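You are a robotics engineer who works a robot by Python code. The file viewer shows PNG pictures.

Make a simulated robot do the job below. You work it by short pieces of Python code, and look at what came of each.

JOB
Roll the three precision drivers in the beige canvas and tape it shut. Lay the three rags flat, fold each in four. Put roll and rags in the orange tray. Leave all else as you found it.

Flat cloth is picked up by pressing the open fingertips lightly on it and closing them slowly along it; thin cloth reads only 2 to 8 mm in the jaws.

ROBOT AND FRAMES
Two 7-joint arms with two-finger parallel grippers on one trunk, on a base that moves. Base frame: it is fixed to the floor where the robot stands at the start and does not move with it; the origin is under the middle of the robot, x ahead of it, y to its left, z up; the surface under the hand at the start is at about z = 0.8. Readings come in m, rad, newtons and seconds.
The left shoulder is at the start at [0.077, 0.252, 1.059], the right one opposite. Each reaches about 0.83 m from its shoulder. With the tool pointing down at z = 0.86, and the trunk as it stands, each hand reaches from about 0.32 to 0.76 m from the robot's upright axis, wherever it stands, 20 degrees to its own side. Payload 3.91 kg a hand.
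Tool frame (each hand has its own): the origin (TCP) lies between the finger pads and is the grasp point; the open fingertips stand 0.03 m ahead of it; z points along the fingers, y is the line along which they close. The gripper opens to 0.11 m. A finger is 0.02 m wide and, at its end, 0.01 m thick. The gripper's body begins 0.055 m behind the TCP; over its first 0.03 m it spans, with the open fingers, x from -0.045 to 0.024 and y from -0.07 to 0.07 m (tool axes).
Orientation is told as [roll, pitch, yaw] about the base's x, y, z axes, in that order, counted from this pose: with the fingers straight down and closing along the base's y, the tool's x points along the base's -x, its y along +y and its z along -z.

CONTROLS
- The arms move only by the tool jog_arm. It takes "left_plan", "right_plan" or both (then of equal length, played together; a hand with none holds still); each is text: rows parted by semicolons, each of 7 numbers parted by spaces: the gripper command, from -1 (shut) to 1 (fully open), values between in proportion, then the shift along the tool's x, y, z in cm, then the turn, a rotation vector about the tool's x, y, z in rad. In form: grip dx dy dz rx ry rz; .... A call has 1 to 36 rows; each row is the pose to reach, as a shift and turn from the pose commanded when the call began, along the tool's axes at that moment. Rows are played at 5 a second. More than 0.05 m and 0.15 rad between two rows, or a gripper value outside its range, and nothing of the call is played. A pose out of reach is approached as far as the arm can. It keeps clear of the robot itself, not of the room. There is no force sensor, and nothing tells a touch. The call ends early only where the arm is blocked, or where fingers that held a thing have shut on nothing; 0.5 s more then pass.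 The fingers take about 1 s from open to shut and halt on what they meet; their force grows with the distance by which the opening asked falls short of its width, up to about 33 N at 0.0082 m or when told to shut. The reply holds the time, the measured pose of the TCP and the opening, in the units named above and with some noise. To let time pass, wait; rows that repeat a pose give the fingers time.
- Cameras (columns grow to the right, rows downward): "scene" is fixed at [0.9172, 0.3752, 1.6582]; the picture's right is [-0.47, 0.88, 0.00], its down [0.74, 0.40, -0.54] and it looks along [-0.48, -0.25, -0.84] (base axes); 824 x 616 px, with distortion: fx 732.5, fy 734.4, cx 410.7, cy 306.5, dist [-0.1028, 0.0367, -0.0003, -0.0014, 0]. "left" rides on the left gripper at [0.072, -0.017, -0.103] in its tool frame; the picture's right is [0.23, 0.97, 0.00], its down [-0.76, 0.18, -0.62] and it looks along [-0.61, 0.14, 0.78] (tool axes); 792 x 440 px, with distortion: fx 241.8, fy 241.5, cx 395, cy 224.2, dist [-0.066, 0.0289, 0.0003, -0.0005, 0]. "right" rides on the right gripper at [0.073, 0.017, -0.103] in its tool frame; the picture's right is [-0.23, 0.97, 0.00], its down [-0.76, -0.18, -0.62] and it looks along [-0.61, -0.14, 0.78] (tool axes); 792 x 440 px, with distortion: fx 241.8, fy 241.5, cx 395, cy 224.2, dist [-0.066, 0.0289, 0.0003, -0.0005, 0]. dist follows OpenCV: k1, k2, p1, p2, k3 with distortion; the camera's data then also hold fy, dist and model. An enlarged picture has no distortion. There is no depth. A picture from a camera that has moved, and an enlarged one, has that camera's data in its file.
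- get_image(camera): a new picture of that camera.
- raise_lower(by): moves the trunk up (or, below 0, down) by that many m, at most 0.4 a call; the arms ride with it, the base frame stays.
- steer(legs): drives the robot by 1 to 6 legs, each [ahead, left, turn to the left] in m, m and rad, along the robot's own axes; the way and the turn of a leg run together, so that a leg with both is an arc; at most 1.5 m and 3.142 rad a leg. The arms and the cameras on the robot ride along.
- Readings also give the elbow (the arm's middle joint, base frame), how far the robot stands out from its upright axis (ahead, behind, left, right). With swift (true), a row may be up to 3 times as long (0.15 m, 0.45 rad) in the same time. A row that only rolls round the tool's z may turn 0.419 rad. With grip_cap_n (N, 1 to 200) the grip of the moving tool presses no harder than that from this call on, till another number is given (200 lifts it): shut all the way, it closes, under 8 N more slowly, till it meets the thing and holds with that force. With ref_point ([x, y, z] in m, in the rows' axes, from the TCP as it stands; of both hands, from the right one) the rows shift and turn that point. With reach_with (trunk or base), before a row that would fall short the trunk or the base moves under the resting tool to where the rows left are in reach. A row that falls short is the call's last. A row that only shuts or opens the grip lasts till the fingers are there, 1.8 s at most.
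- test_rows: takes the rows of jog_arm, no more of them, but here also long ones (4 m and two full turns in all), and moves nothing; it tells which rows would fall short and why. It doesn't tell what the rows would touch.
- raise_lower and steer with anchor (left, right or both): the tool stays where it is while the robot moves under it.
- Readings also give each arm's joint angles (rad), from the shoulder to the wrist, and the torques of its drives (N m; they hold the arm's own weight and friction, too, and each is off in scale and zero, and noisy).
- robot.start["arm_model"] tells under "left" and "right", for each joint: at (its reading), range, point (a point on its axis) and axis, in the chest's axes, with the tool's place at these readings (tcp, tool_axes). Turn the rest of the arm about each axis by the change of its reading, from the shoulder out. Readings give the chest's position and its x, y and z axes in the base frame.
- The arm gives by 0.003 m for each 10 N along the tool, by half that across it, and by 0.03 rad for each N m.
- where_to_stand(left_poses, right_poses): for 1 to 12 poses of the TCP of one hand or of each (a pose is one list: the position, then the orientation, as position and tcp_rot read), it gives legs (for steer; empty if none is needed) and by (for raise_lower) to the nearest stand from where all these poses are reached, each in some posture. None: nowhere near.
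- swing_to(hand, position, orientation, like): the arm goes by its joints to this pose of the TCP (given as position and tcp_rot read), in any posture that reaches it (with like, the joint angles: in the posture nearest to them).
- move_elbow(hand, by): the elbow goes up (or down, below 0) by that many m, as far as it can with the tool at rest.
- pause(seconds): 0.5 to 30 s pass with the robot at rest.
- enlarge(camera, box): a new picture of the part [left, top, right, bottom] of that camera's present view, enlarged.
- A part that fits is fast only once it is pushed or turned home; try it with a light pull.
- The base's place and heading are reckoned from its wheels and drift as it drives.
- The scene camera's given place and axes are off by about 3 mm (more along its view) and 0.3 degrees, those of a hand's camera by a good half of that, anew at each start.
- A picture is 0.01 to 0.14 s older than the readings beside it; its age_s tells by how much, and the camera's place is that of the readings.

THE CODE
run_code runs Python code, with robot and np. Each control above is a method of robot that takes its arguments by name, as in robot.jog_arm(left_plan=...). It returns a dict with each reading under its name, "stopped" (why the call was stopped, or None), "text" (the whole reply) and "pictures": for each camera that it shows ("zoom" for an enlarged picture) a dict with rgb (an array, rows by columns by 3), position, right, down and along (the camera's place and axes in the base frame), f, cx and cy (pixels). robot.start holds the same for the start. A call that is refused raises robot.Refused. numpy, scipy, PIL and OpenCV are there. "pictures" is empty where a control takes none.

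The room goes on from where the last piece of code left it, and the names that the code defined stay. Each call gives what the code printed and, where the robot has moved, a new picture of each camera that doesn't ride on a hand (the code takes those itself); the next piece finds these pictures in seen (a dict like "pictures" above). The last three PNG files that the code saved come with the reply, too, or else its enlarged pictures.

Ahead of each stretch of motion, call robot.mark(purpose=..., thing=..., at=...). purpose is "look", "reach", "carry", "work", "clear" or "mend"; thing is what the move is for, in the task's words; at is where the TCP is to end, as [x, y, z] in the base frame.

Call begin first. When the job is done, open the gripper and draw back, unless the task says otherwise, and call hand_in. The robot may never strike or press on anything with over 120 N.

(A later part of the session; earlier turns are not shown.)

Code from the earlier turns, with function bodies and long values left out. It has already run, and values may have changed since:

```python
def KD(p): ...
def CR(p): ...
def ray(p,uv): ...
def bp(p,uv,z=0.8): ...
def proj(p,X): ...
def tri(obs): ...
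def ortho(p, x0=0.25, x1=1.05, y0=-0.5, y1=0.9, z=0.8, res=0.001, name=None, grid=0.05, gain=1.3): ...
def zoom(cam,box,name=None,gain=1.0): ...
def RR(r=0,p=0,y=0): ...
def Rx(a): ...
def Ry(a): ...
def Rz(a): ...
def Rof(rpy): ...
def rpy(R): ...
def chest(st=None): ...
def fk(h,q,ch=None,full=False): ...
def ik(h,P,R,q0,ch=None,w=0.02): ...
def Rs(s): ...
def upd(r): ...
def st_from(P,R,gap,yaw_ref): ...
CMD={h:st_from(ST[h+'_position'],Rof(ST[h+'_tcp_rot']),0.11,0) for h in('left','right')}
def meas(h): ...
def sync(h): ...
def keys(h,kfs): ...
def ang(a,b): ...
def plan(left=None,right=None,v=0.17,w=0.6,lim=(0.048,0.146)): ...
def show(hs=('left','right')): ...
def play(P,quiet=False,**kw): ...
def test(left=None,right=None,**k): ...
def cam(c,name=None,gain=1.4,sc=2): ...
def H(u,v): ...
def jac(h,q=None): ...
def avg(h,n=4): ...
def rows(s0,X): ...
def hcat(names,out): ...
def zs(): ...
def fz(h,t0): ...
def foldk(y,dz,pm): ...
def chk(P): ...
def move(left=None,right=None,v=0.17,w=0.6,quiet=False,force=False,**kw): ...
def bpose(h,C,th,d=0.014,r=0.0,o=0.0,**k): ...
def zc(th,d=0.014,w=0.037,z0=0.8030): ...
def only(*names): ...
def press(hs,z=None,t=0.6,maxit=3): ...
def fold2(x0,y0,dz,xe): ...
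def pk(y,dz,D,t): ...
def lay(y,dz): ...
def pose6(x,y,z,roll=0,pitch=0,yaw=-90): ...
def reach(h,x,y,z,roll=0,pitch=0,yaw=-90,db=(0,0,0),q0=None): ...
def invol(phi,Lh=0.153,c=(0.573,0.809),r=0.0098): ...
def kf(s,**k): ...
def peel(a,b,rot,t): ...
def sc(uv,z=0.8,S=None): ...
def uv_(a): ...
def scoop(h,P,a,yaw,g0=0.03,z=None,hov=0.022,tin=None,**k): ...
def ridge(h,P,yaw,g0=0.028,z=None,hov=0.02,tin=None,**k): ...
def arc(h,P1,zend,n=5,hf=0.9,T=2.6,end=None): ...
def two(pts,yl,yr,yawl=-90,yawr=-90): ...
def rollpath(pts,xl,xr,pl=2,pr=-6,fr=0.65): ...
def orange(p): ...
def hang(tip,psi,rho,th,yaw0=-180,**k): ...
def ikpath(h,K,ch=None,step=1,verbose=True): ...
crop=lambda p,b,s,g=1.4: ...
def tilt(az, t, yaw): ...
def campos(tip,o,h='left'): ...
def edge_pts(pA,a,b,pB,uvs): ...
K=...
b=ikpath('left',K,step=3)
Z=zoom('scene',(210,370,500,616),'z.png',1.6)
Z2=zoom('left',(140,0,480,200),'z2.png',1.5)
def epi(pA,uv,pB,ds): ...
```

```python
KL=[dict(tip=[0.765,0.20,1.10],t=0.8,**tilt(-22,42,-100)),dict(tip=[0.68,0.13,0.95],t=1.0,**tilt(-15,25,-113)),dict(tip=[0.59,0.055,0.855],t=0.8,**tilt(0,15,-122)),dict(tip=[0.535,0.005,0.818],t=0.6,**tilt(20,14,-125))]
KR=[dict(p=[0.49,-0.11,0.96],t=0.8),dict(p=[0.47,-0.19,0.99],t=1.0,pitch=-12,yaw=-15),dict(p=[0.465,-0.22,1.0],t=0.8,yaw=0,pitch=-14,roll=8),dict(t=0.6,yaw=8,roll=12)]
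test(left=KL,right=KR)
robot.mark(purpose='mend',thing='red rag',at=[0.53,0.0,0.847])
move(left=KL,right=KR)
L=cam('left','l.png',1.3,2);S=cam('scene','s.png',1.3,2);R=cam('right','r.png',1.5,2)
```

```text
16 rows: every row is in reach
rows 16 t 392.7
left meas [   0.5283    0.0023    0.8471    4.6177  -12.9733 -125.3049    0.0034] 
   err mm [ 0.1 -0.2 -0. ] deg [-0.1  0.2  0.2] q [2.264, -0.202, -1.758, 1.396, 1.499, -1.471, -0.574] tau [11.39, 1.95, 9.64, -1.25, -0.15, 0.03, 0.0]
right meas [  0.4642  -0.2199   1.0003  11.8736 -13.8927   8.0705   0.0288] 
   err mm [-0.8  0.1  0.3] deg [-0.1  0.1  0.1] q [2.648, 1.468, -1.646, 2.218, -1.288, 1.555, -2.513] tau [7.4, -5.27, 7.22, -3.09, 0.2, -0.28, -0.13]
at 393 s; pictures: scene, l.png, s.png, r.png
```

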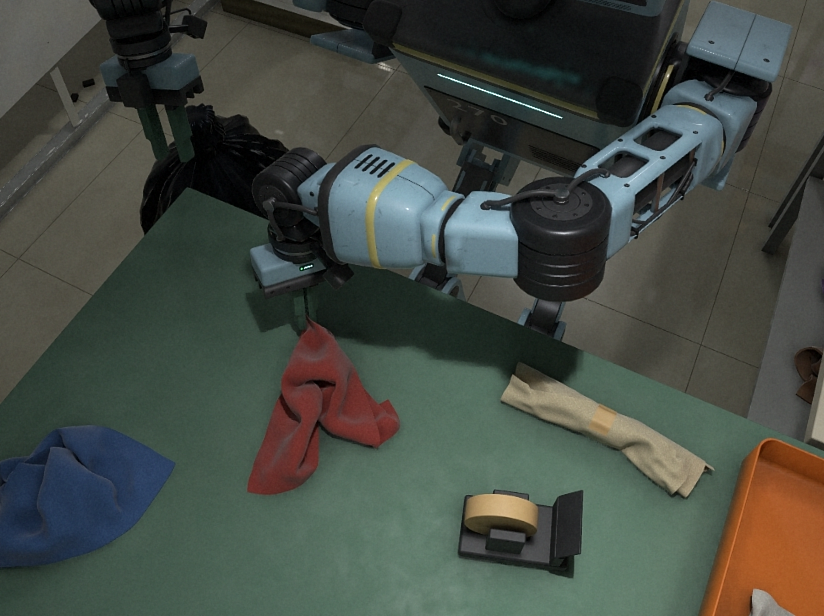

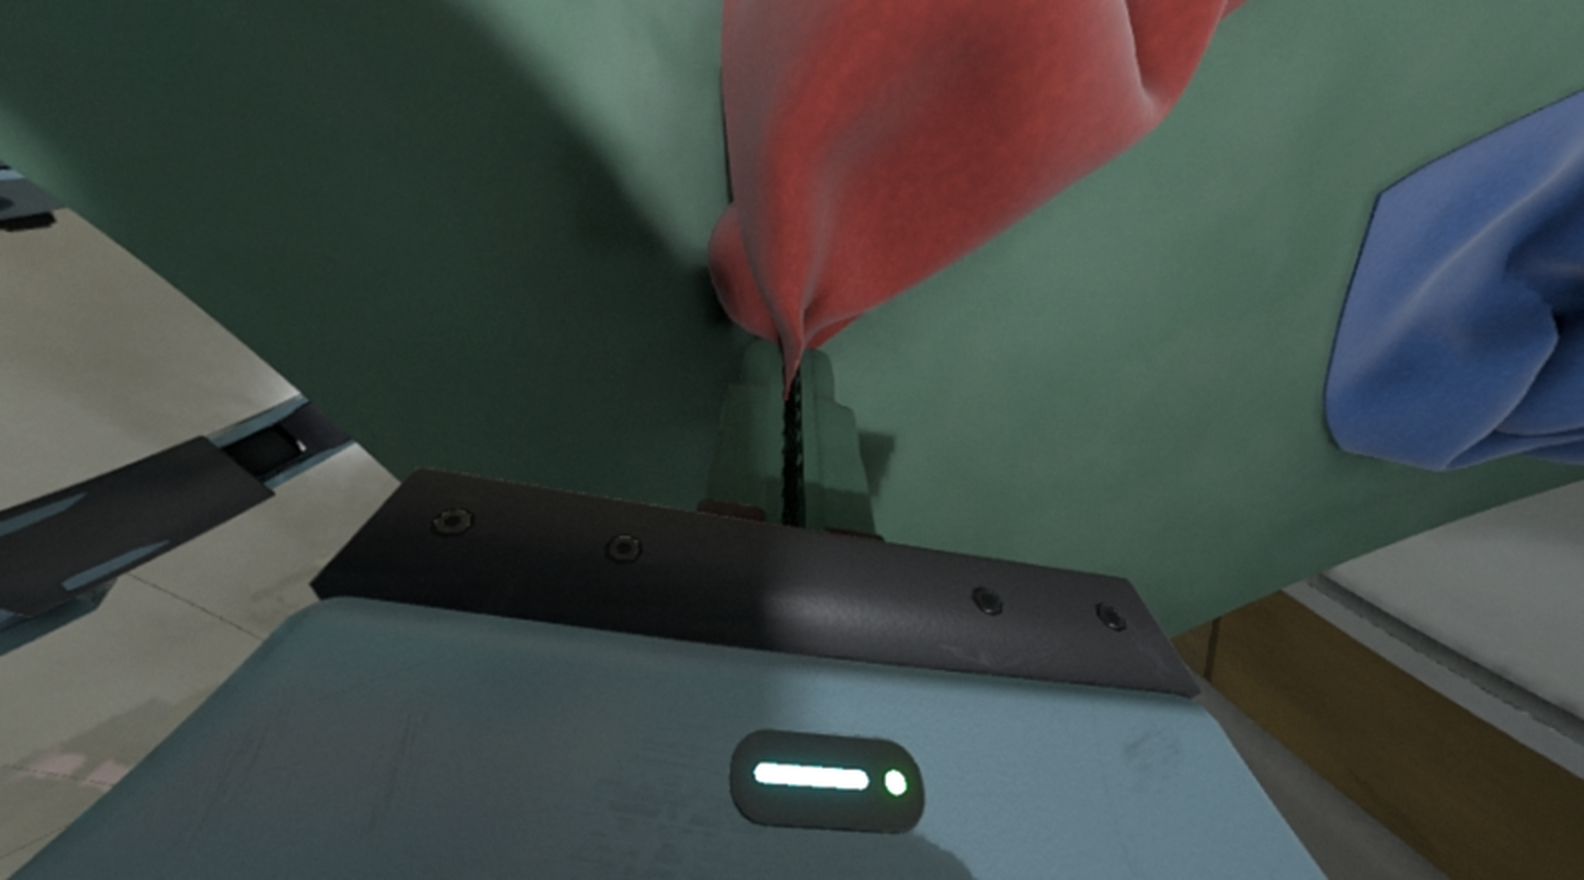

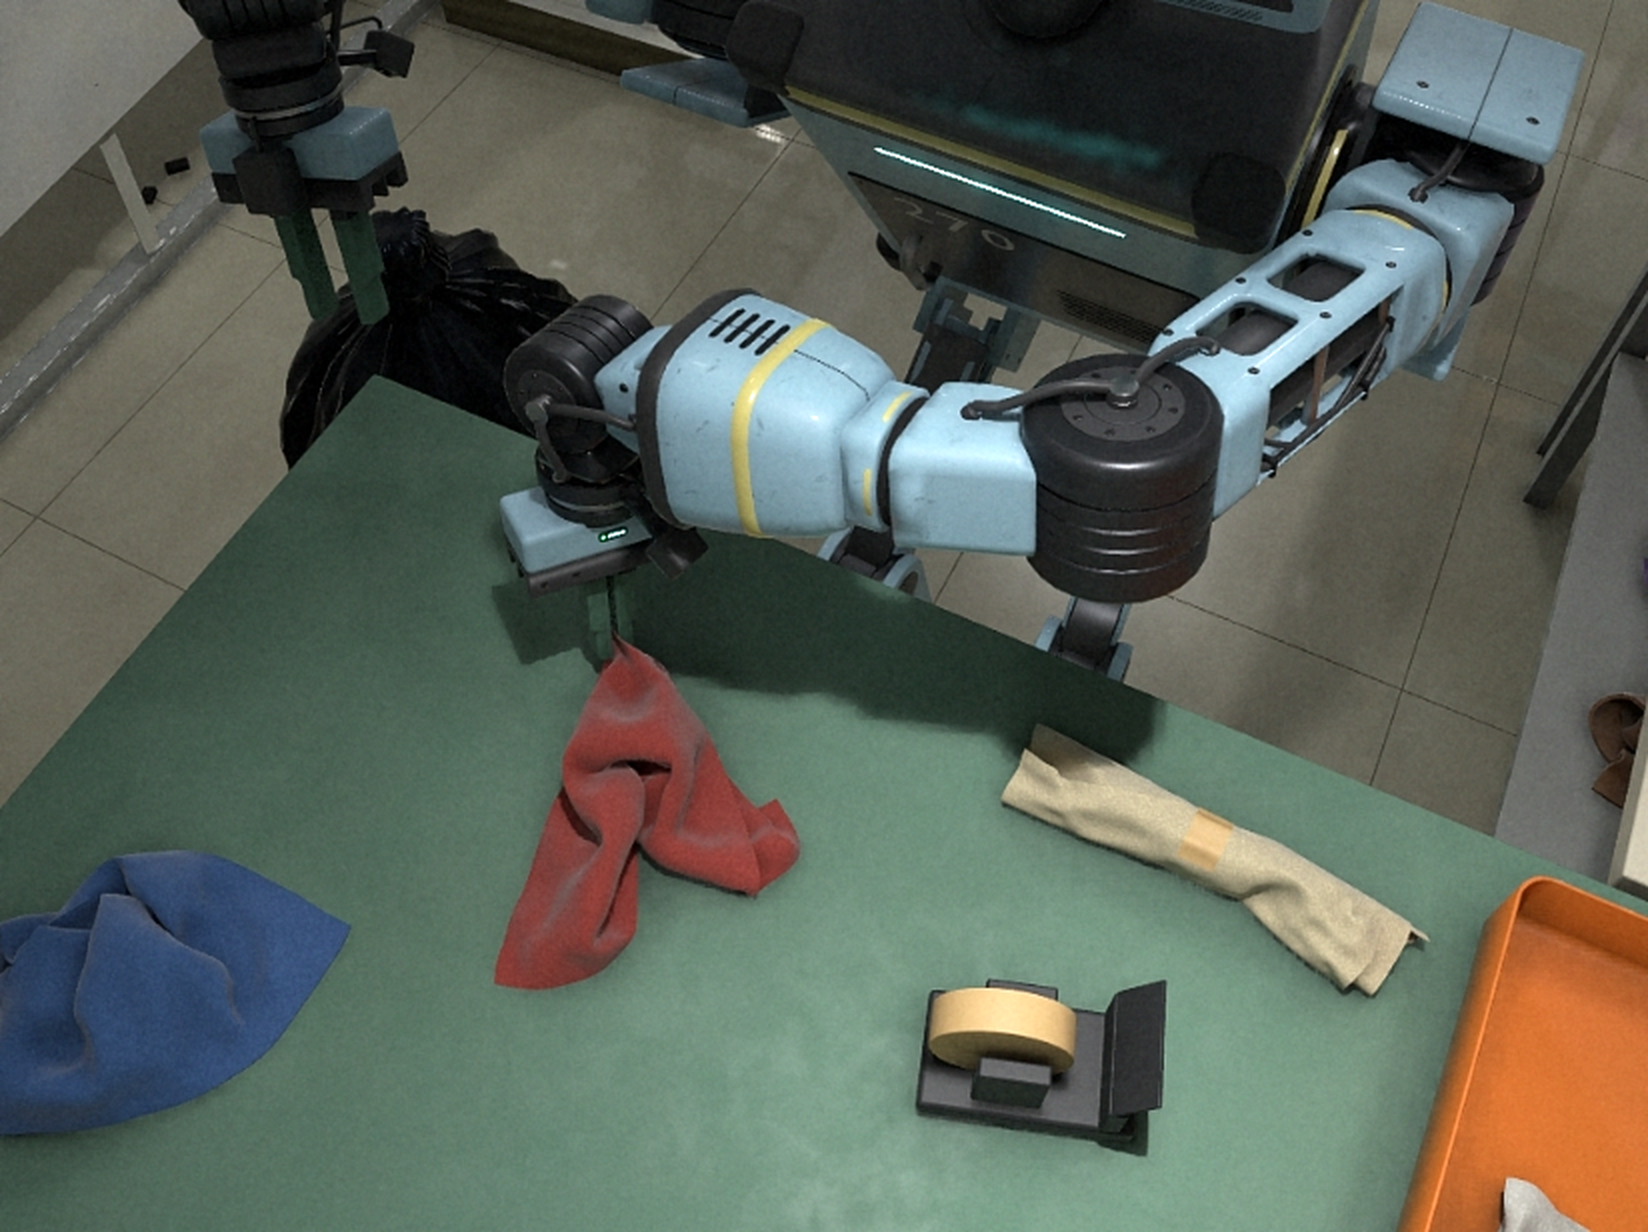

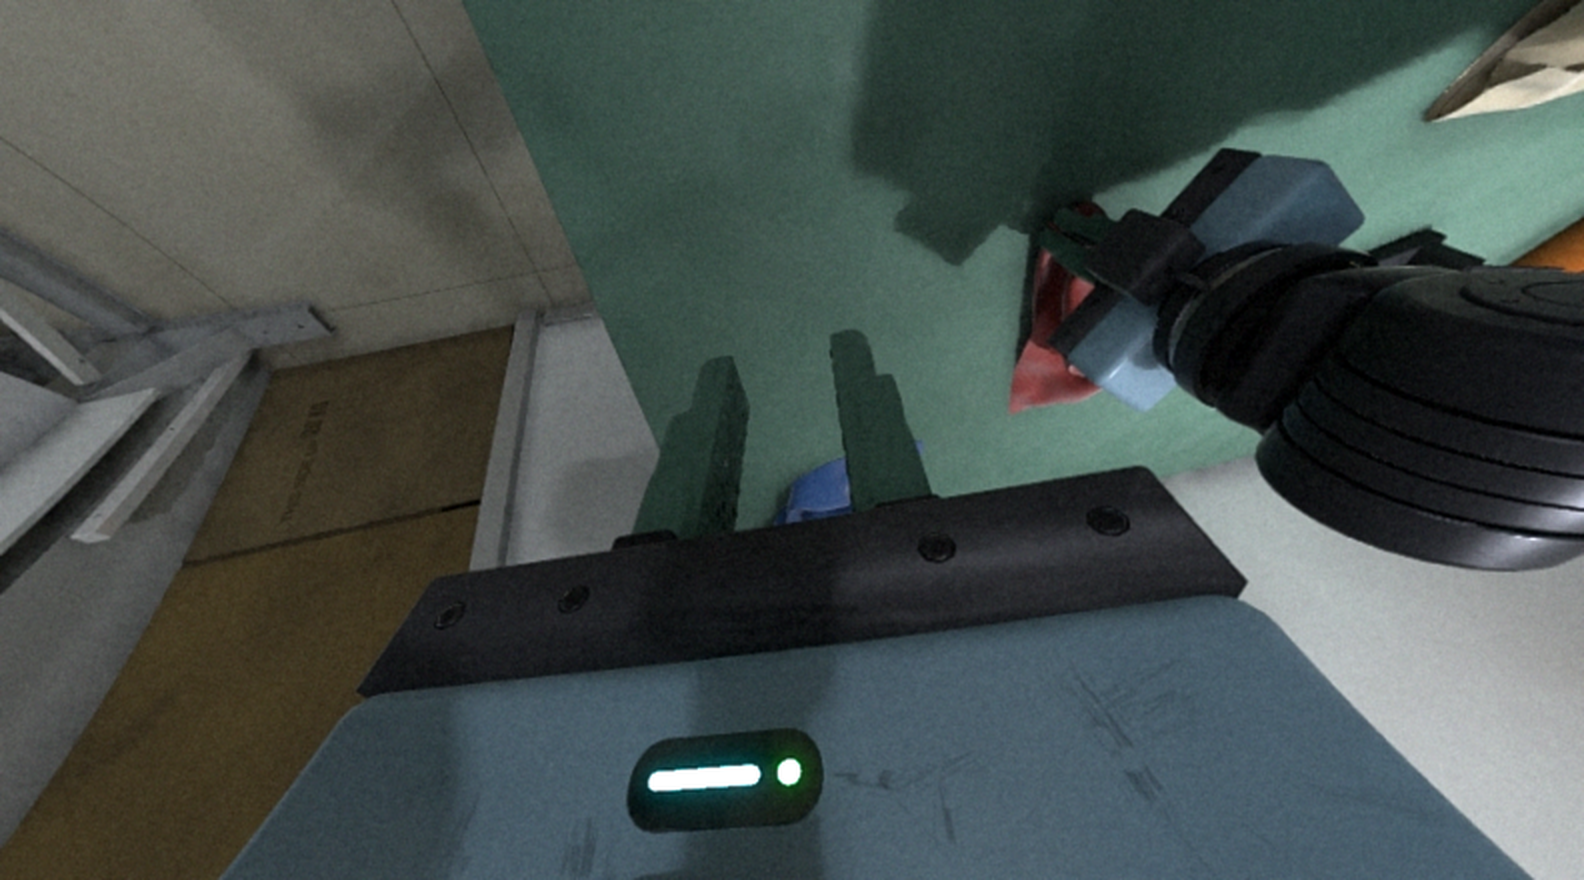

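```python
Z=zoom('scene',(220,310,430,510),'z.png',1.9)
Z2=zoom('right',(480,85,620,215),'z2.png',2.0)
S=cam('scene');ortho(S,0.45,0.85,-0.1,0.3,z=0.805,res=0.0005,name='a.png',gain=1.8);
```

```text
at 393 s; pictures: z.png, z2.png, a.png
```

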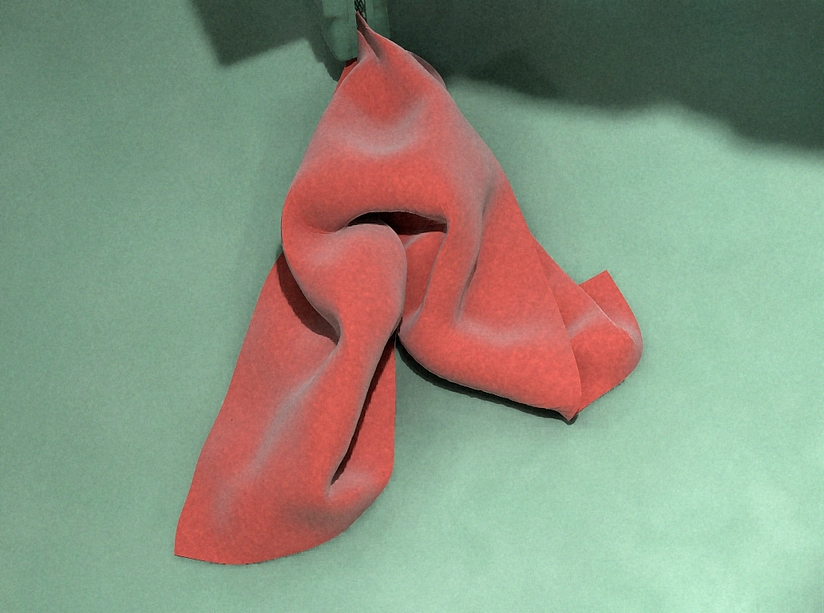

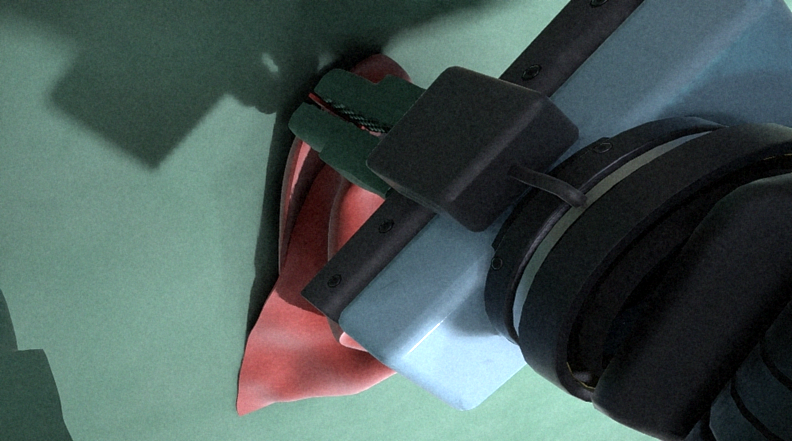

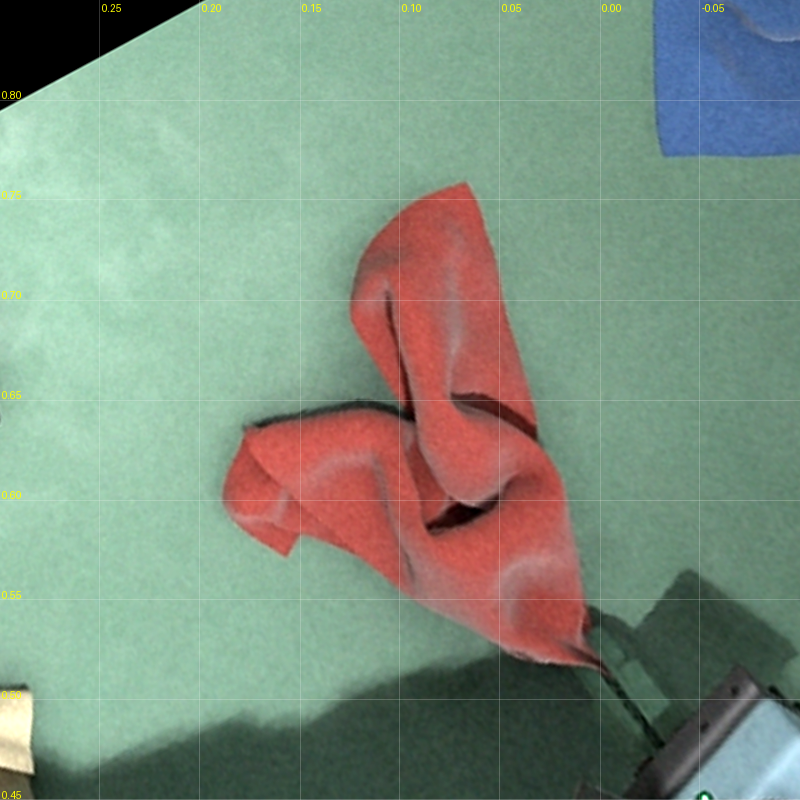

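```python
ZV=Z;ZV2=Z2
print('V',tri([(ZV,(175,556)),(ZV2,(238,416))]), sc((175,556),0.80,ZV))
Z3=zoom('left',(335,110,465,220),'z.png',2.2)
Z4=zoom('scene',(280,300,350,360),'z2.png',2.4)
Z5=zoom('right',(505,92,575,142),'z3.png',3.0)
```

```text
V (array([0.7599, 0.0617, 0.795 ]), [0.0037, 0.0037]) [0.7595 0.0605 0.8   ]
at 393 s; pictures: z.png, z2.png, z3.png
```

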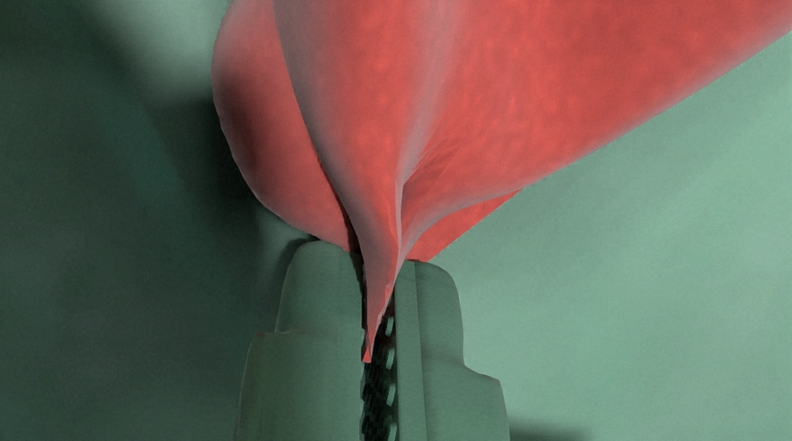

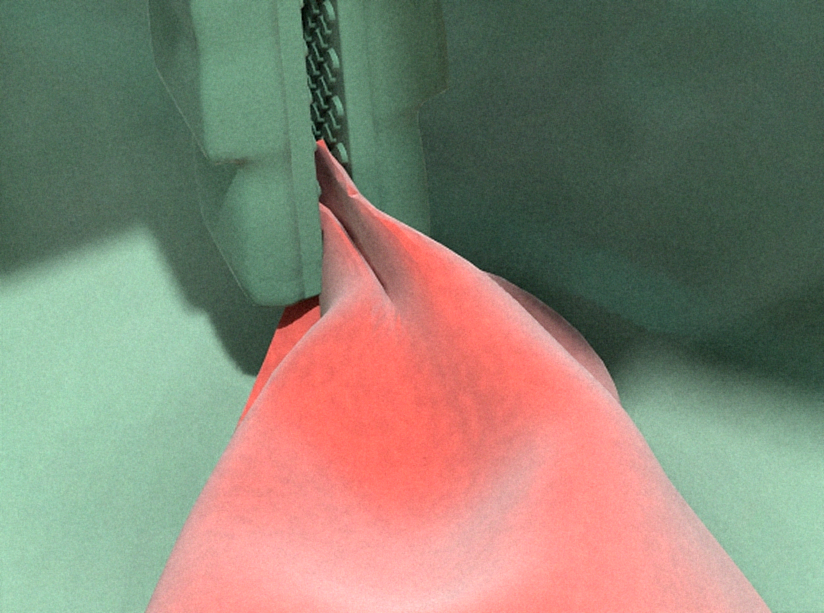

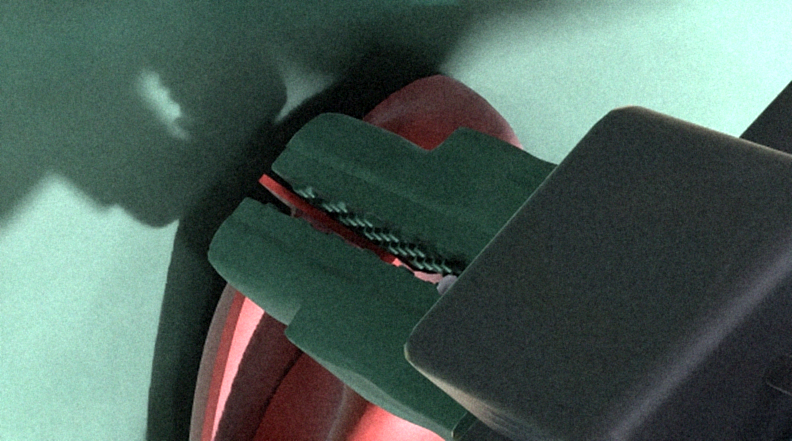

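```python
Rl=Rs(CMD['left']);P0=CMD['left'][:3].copy()
P1=P0-0.0075*Rl[:,2]+0.004*Rl[:,0]
robot.mark(purpose='mend',thing='red rag corner',at=list(P1))
move(left=[dict(g=0.013,t=0.4),dict(p=P1,t=0.4),dict(t=0.2),dict(g=0,t=0.2),dict(t=0.2)])
Z3=zoom('left',(335,110,465,220),'z.png',2.2)
Z4=zoom('scene',(280,300,350,360),'z2.png',2.4)
Z5=zoom('right',(505,92,575,142),'z3.png',3.0)
```

```text
rows 7 t 400.0
left meas [   0.5286    0.0054    0.8556    4.6699  -13.3906 -125.7769    0.0029] 
   err mm [-0.1  0.3  0.4] deg [-0.1 -0.2 -0.2] q [2.278, -0.188, -1.747, 1.415, 1.499, -1.482, -0.578] tau [11.72, 1.76, 9.28, -1.49, -0.12, -0.08, 0.03]
at 400 s; pictures: scene, z.png, z2.png, z3.png
```

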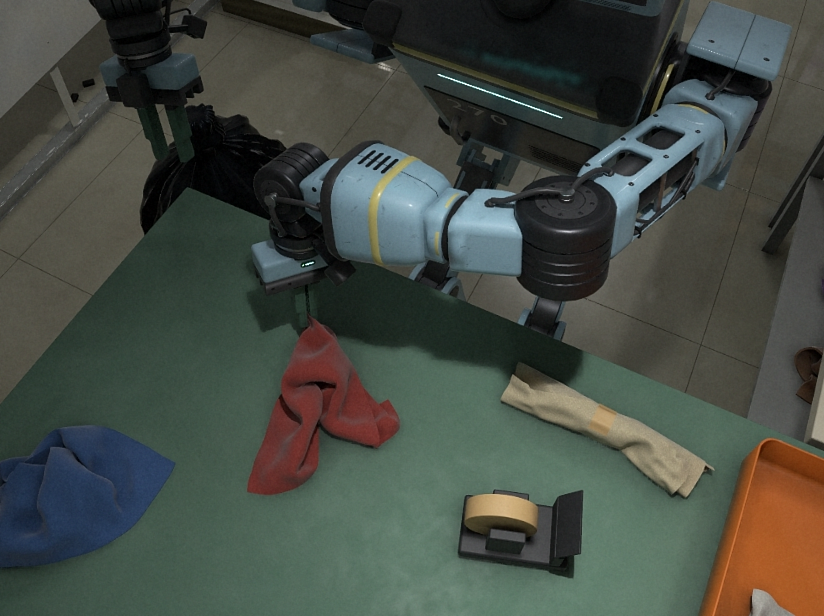

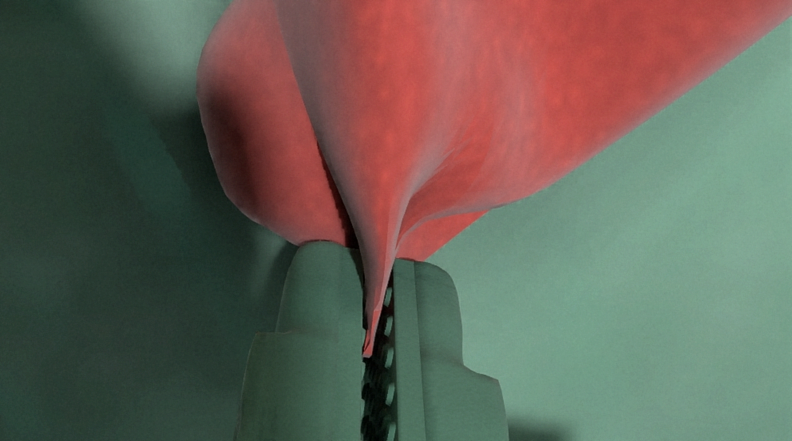

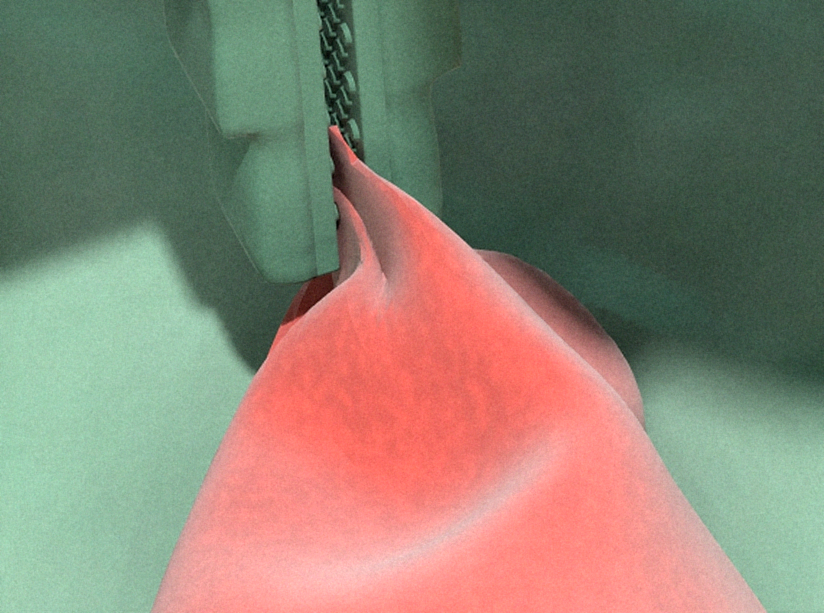

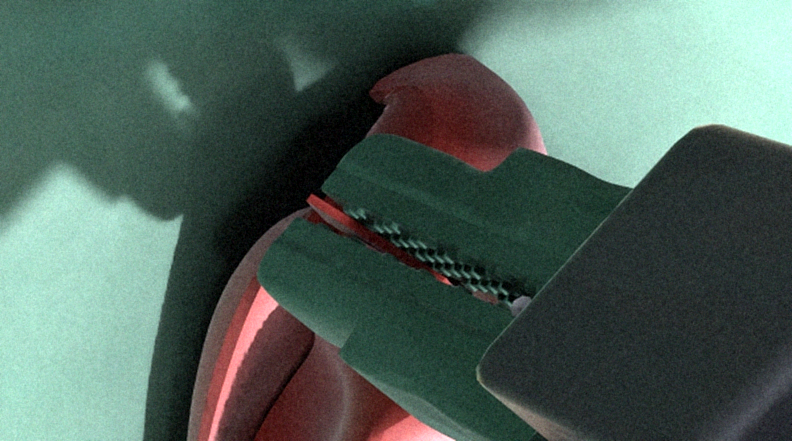

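```python
KL=[dict(tip=[0.535,0.03,0.885],t=0.6,roll=2,pitch=-12,yaw=-135),dict(tip=[0.535,0.13,0.92],t=0.8,roll=-3,pitch=-10,yaw=-158),dict(tip=[0.525,0.235,0.905],t=0.8,roll=-6,pitch=-8,yaw=-180),dict(t=0.6,dy=0.005)]
o=tilt(-15,13,-22)
KR=[dict(p=[0.49,-0.21,1.0],t=0.6),dict(p=[0.57,-0.14,0.985],t=0.8,roll=5,yaw=-5),dict(p=[0.66,-0.02,0.95],t=0.8,roll=0,yaw=-15),dict(tip=[0.70,0.055,0.885],t=0.6,g=0.032,**o)]
test(left=KL,right=KR)
robot.mark(purpose='work',thing='red rag',at=[0.52,0.243,0.935])
move(left=KL,right=KR)
S=cam('scene','s.png',1.5,2);R=cam('right','r.png',1.6,2);L=cam('left','l.png',1.3,1.5)
```

```text
14 rows: every row is in reach
rows 14 t 403.3
left meas [   0.5213    0.243     0.9347   -6.0454   -7.8139 -179.7949    0.0029] 
   err mm [ 0.5 -0.1  0.2] deg [-0.   0.2  0.2] q [2.328, 0.646, -1.555, 2.051, 1.641, -1.487, -1.735] tau [10.66, -0.02, 9.61, -1.6, -0.14, 0.25, 0.04]
right meas [  0.6928   0.0564   0.914   -3.0874 -12.4786 -21.7461   0.0317] 
   err mm [-0.7 -0.3 -0.2] deg [ 0.3  0.1 -0.1] q [2.337, 0.262, -1.73, 1.286, -1.576, 1.452, -1.733] tau [19.91, 0.46, 7.6, -2.23, -0.16, -0.08, -0.11]
at 403 s; pictures: scene, s.png, r.png, l.png
```

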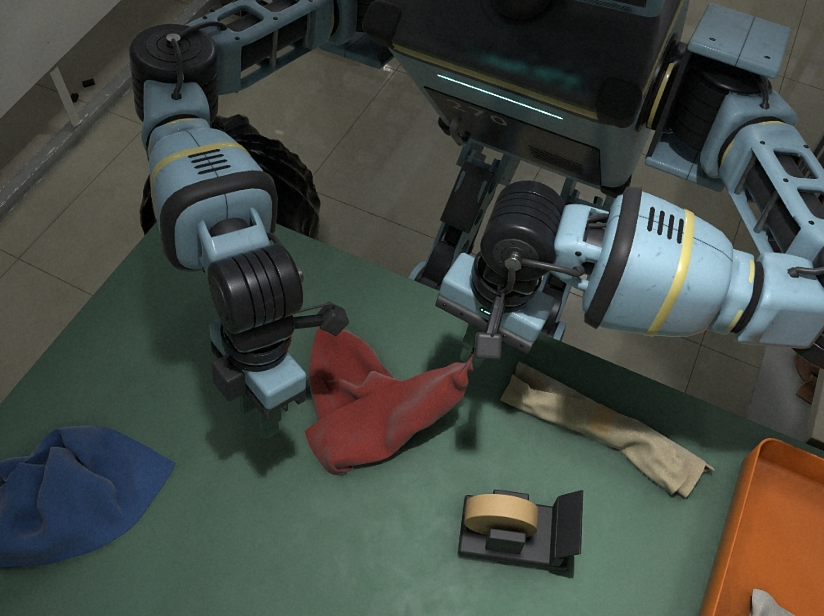

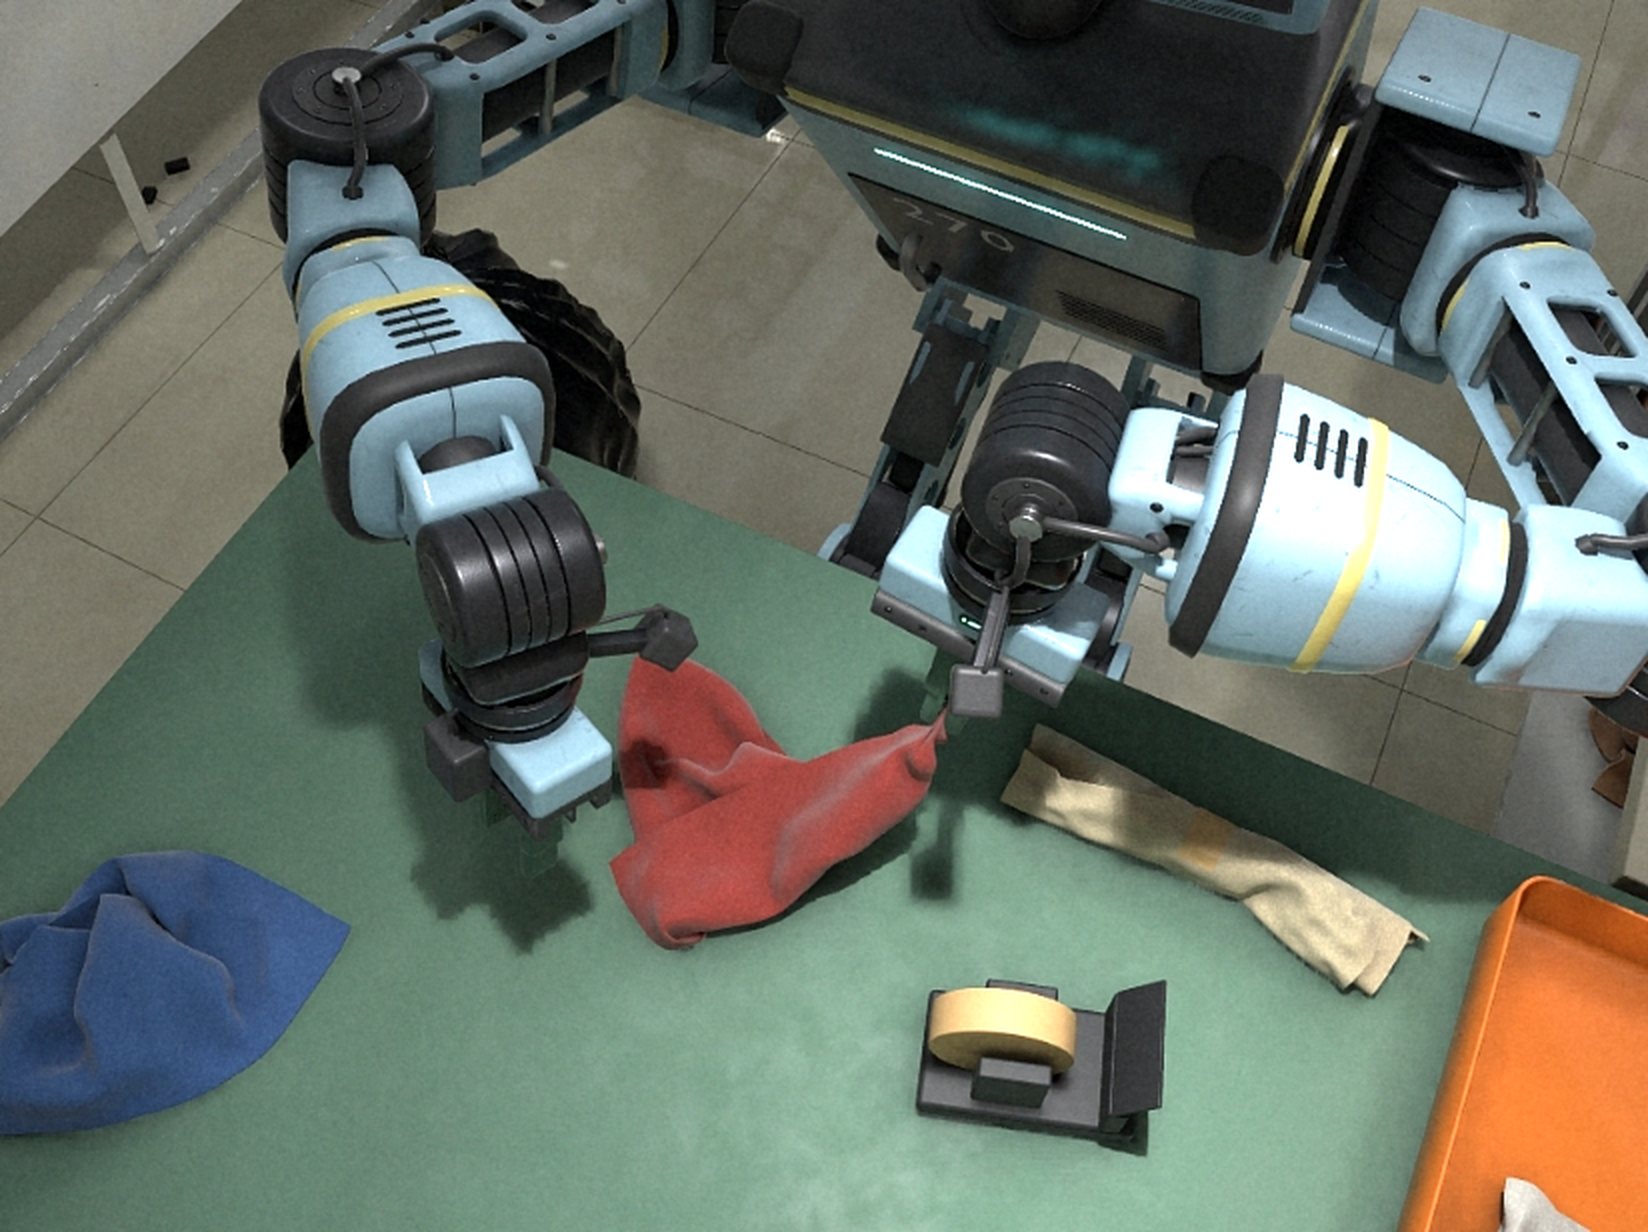

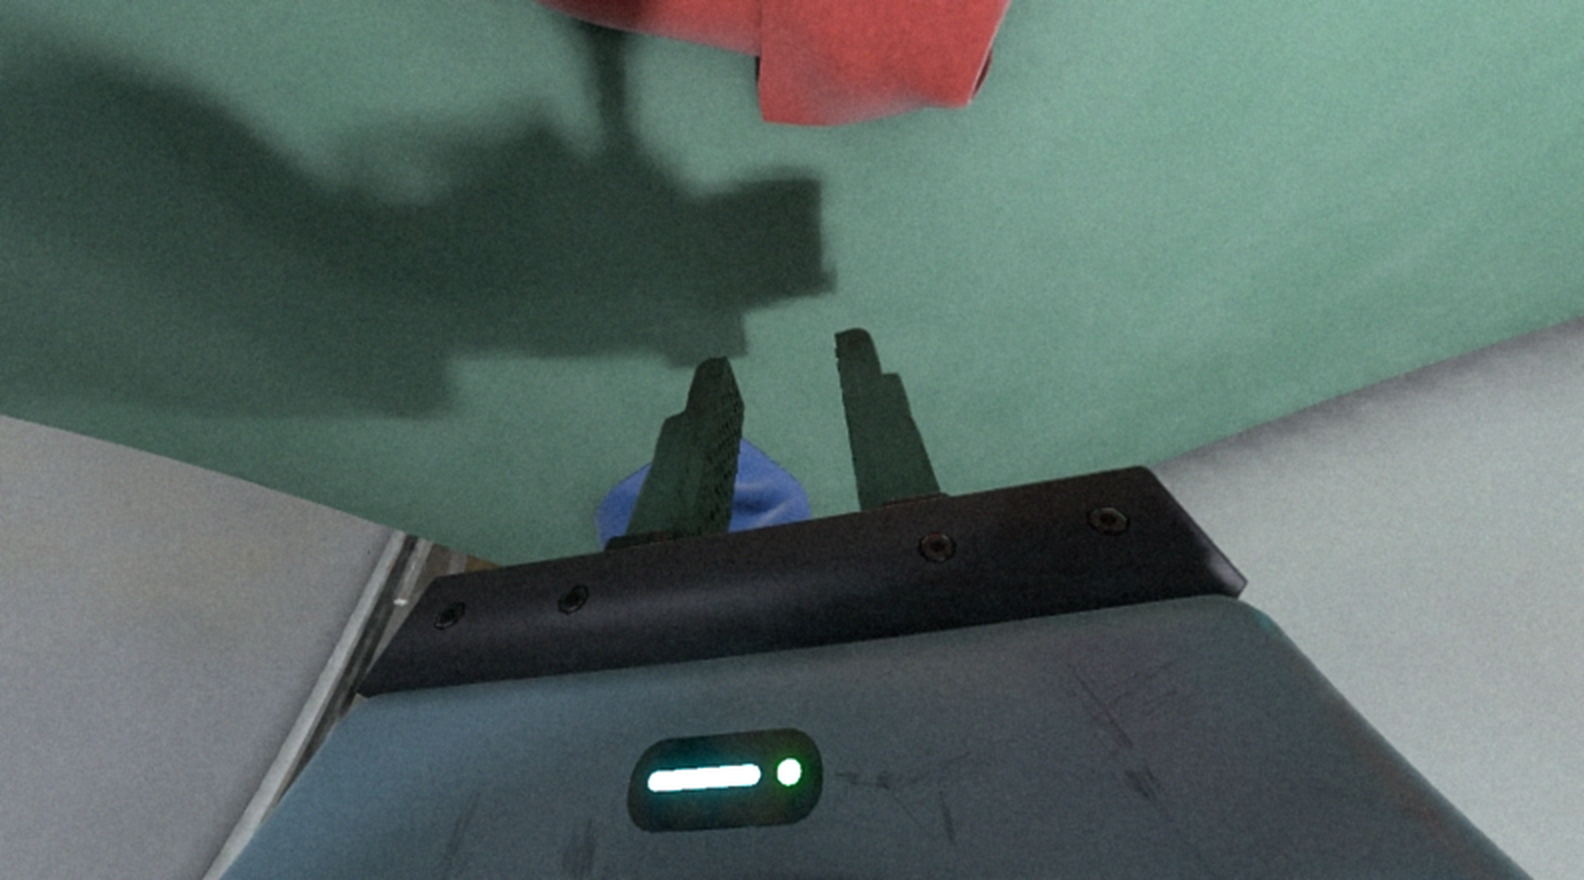

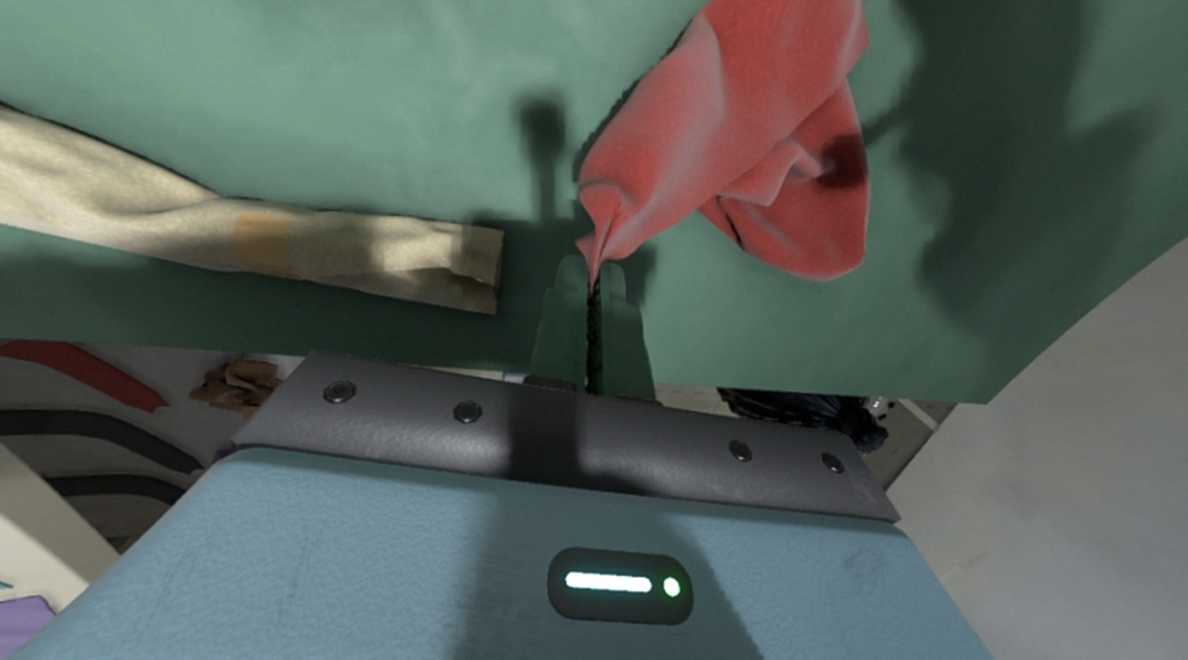

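```python
Z=zoom('scene',(280,320,480,490),'z.png',1.9)
Z2=zoom('right',(300,0,520,110),'z2.png',1.8)
Z3=zoom('left',(470,0,620,110),'z3.png',1.4)
```

```text
at 403 s; pictures: z.png, z2.png, z3.png
```

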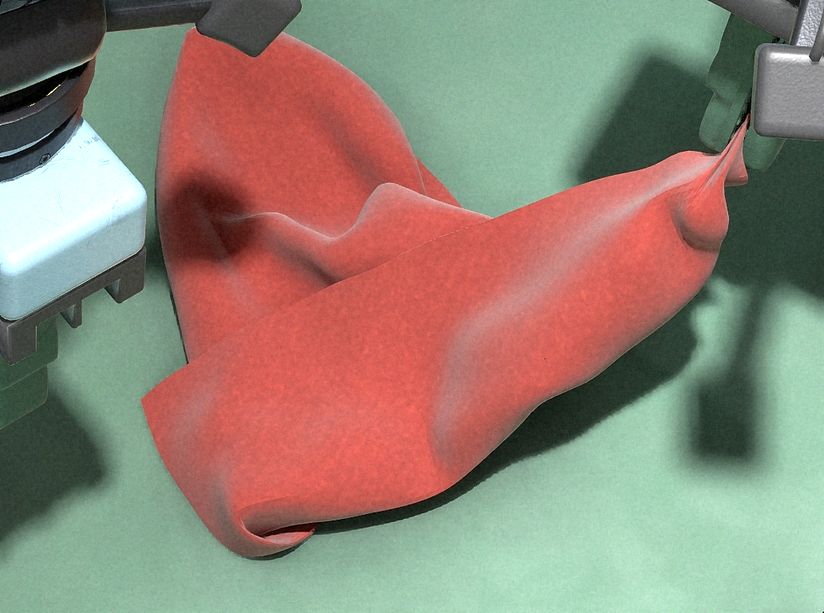

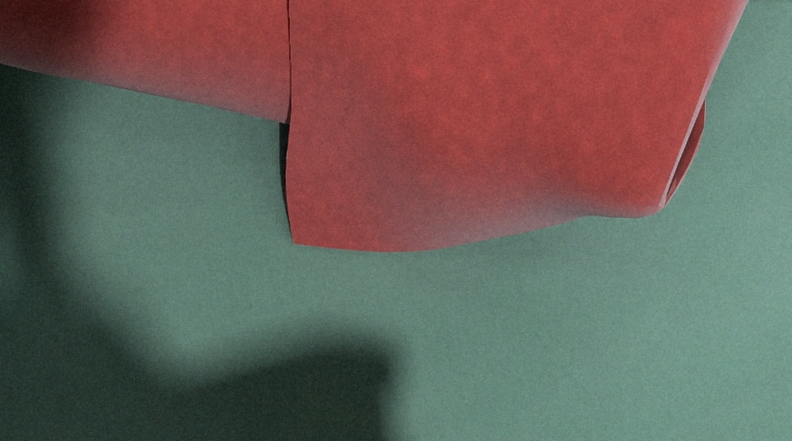

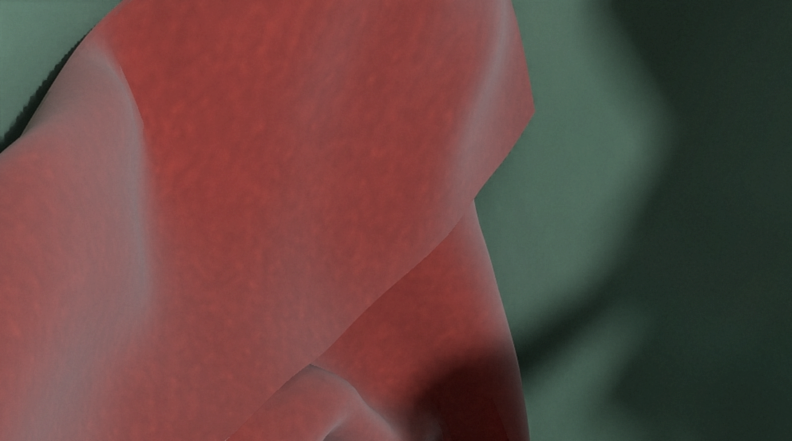

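```python
print('V',tri([(Z2,(293,243)),(Z3,(534,110))]),tri([(Z,(142,402)),(Z2,(293,243)),(Z3,(534,110))]))
for z in (0.8,0.805):
  print(z,'V',bp(Z2,(293,243),z),bp(Z3,(534,110),z),sc((142,402),z,Z))
print('edge T',np.round(edge_pts(Z3,(534,110),(440,235),Z2,[(287,180),(290,100),(288,10)]),4))
print('edge 2',np.round(edge_pts(Z,(142,402),(215,535),Z2,[(400,252),(500,235),(600,216)]),4), bp(Z2,(400,252),0.803),bp(Z2,(600,216),0.803),bp(Z2,(660,210),0.803))
print('lower edge',bp(Z2,(0,65),0.801),bp(Z2,(280,122),0.801),bp(Z2,(560,178),0.801))
print('tipL',CMD['left'][:3]+0.03*Rs(CMD['left'])[:,2])
ortho(R,0.6,0.75,0.03,0.2,z=0.803,res=0.0002,name='a.png',grid=0.01,gain=1.8);
```

```text
V (array([0.6635, 0.0761, 0.7886]), [0.0, 0.0]) (array([0.66  , 0.0815, 0.797 ]), [0.004, 0.0044, 0.0012])
0.8 V [0.6606 0.0776 0.8   ] [0.6598 0.0848 0.8   ] [0.6601 0.0801 0.8   ]
0.805 V [0.6594 0.0783 0.805 ] [0.6582 0.0886 0.805 ] [0.6616 0.0817 0.805 ]
edge T [[0.6532 0.0822 0.7926]
 [0.6426 0.0906 0.8002]
 [0.6324 0.0977 0.8059]]
edge 2 [[0.6672 0.0957 0.8238]
 [0.6768 0.1119 0.8208]
 [0.6867 0.1288 0.8168]] [0.6739 0.0946 0.803 ] [0.6924 0.1306 0.803 ] [0.6986 0.141  0.803 ]
lower edge [0.6096 0.0525 0.801 ] [0.6439 0.0873 0.801 ] [0.6825 0.1267 0.801 ]
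tipL [0.525 0.24  0.905]
at 403 s; pictures: a.png
```

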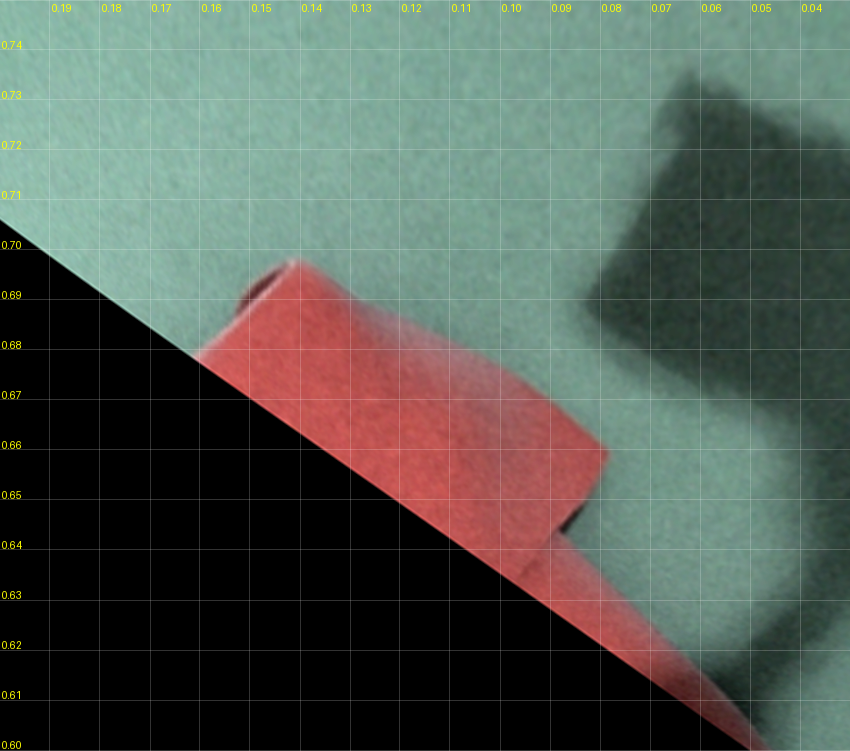

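```python
P=np.array([0.6695,0.0965])
A,B=ridge('right',P,-44,g0=0.032,hov=0.025,tin=0.8)
robot.mark(purpose='reach',thing='red rag second corner',at=[*P,0.828])
move(right=A[:1])
Z2=zoom('right',(290,60,500,215),'z2.png',2.2)
ortho(Z2,0.62,0.74,0.04,0.16,z=0.801,res=0.0002,name='a.png',grid=0.01,gain=2.2);
```

```text
rows 4 t 404.5
right meas [  0.6691   0.0968   0.8533   0.0376   0.2031 -44.1748   0.0317] 
   err mm [-0.4  0.3  0.3] deg [ 0.   0.2 -0.2] q [2.217, 0.147, -1.73, 1.126, -1.44, 1.47, -1.403] tau [20.38, 0.06, 7.49, -1.87, 0.23, 0.0, -0.07]
at 404 s; pictures: scene, z2.png, a.png
```

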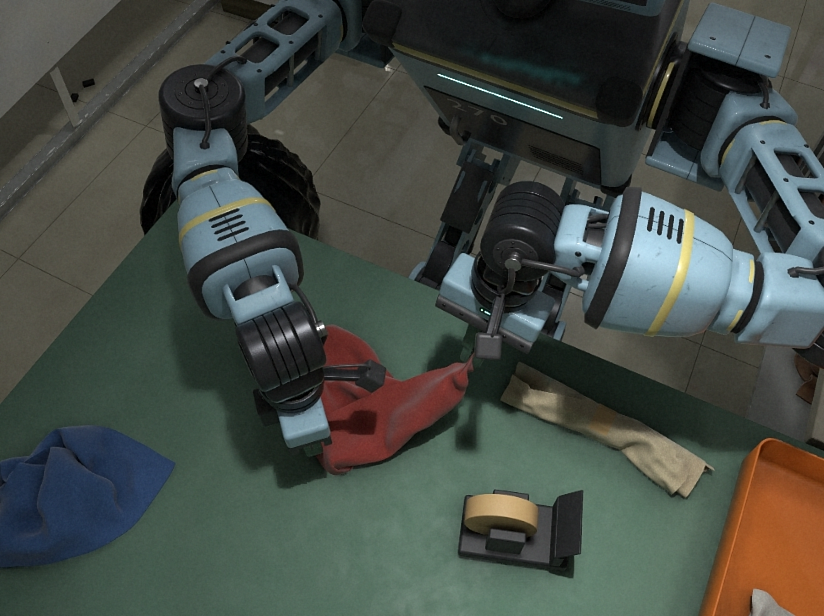

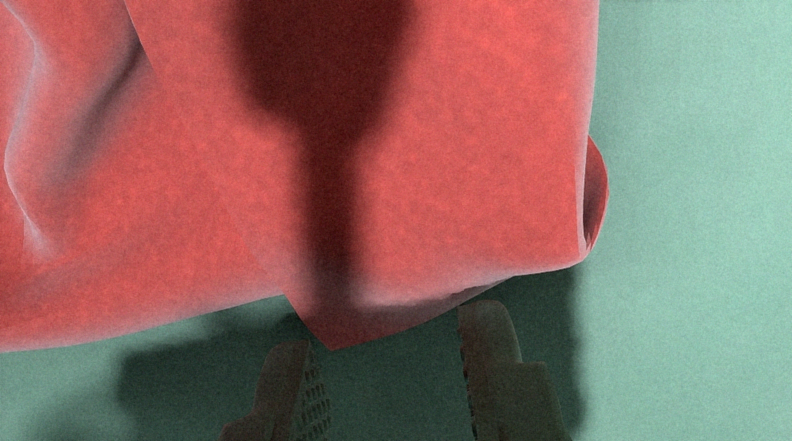

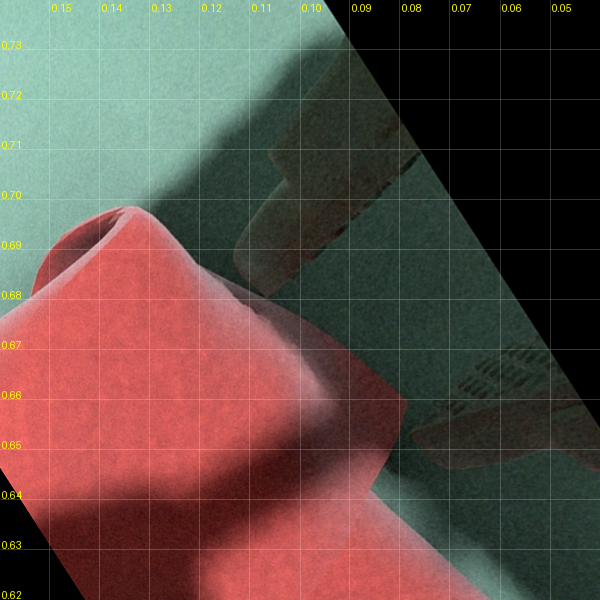

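```python
move(right=[dict(p=[0.6678,0.0965,0.8282],g=0.029,t=0.6),dict(g=0.013,t=1.0),dict(g=0,t=0.2),dict(t=0.2),dict(dz=0.04,dx=-0.002,dy=0.002,t=0.4)])
Z2=zoom('right',(290,60,500,215),'z2.png',2.0);Z3=zoom('left',(440,0,640,140),'z3.png',1.5)
```

```text
rows 12 t 408.3
right meas [  0.665    0.0985   0.869    0.1994   0.2057 -44.1174   0.    ] 
   err mm [-0.8  0.   0.8] deg [ 0.2  0.2 -0.1] q [2.236, 0.155, -1.71, 1.147, -1.431, 1.494, -1.391] tau [20.13, -0.05, 7.35, -2.13, 0.18, 0.08, -0.11]
at 408 s; pictures: scene, z2.png, z3.png
```

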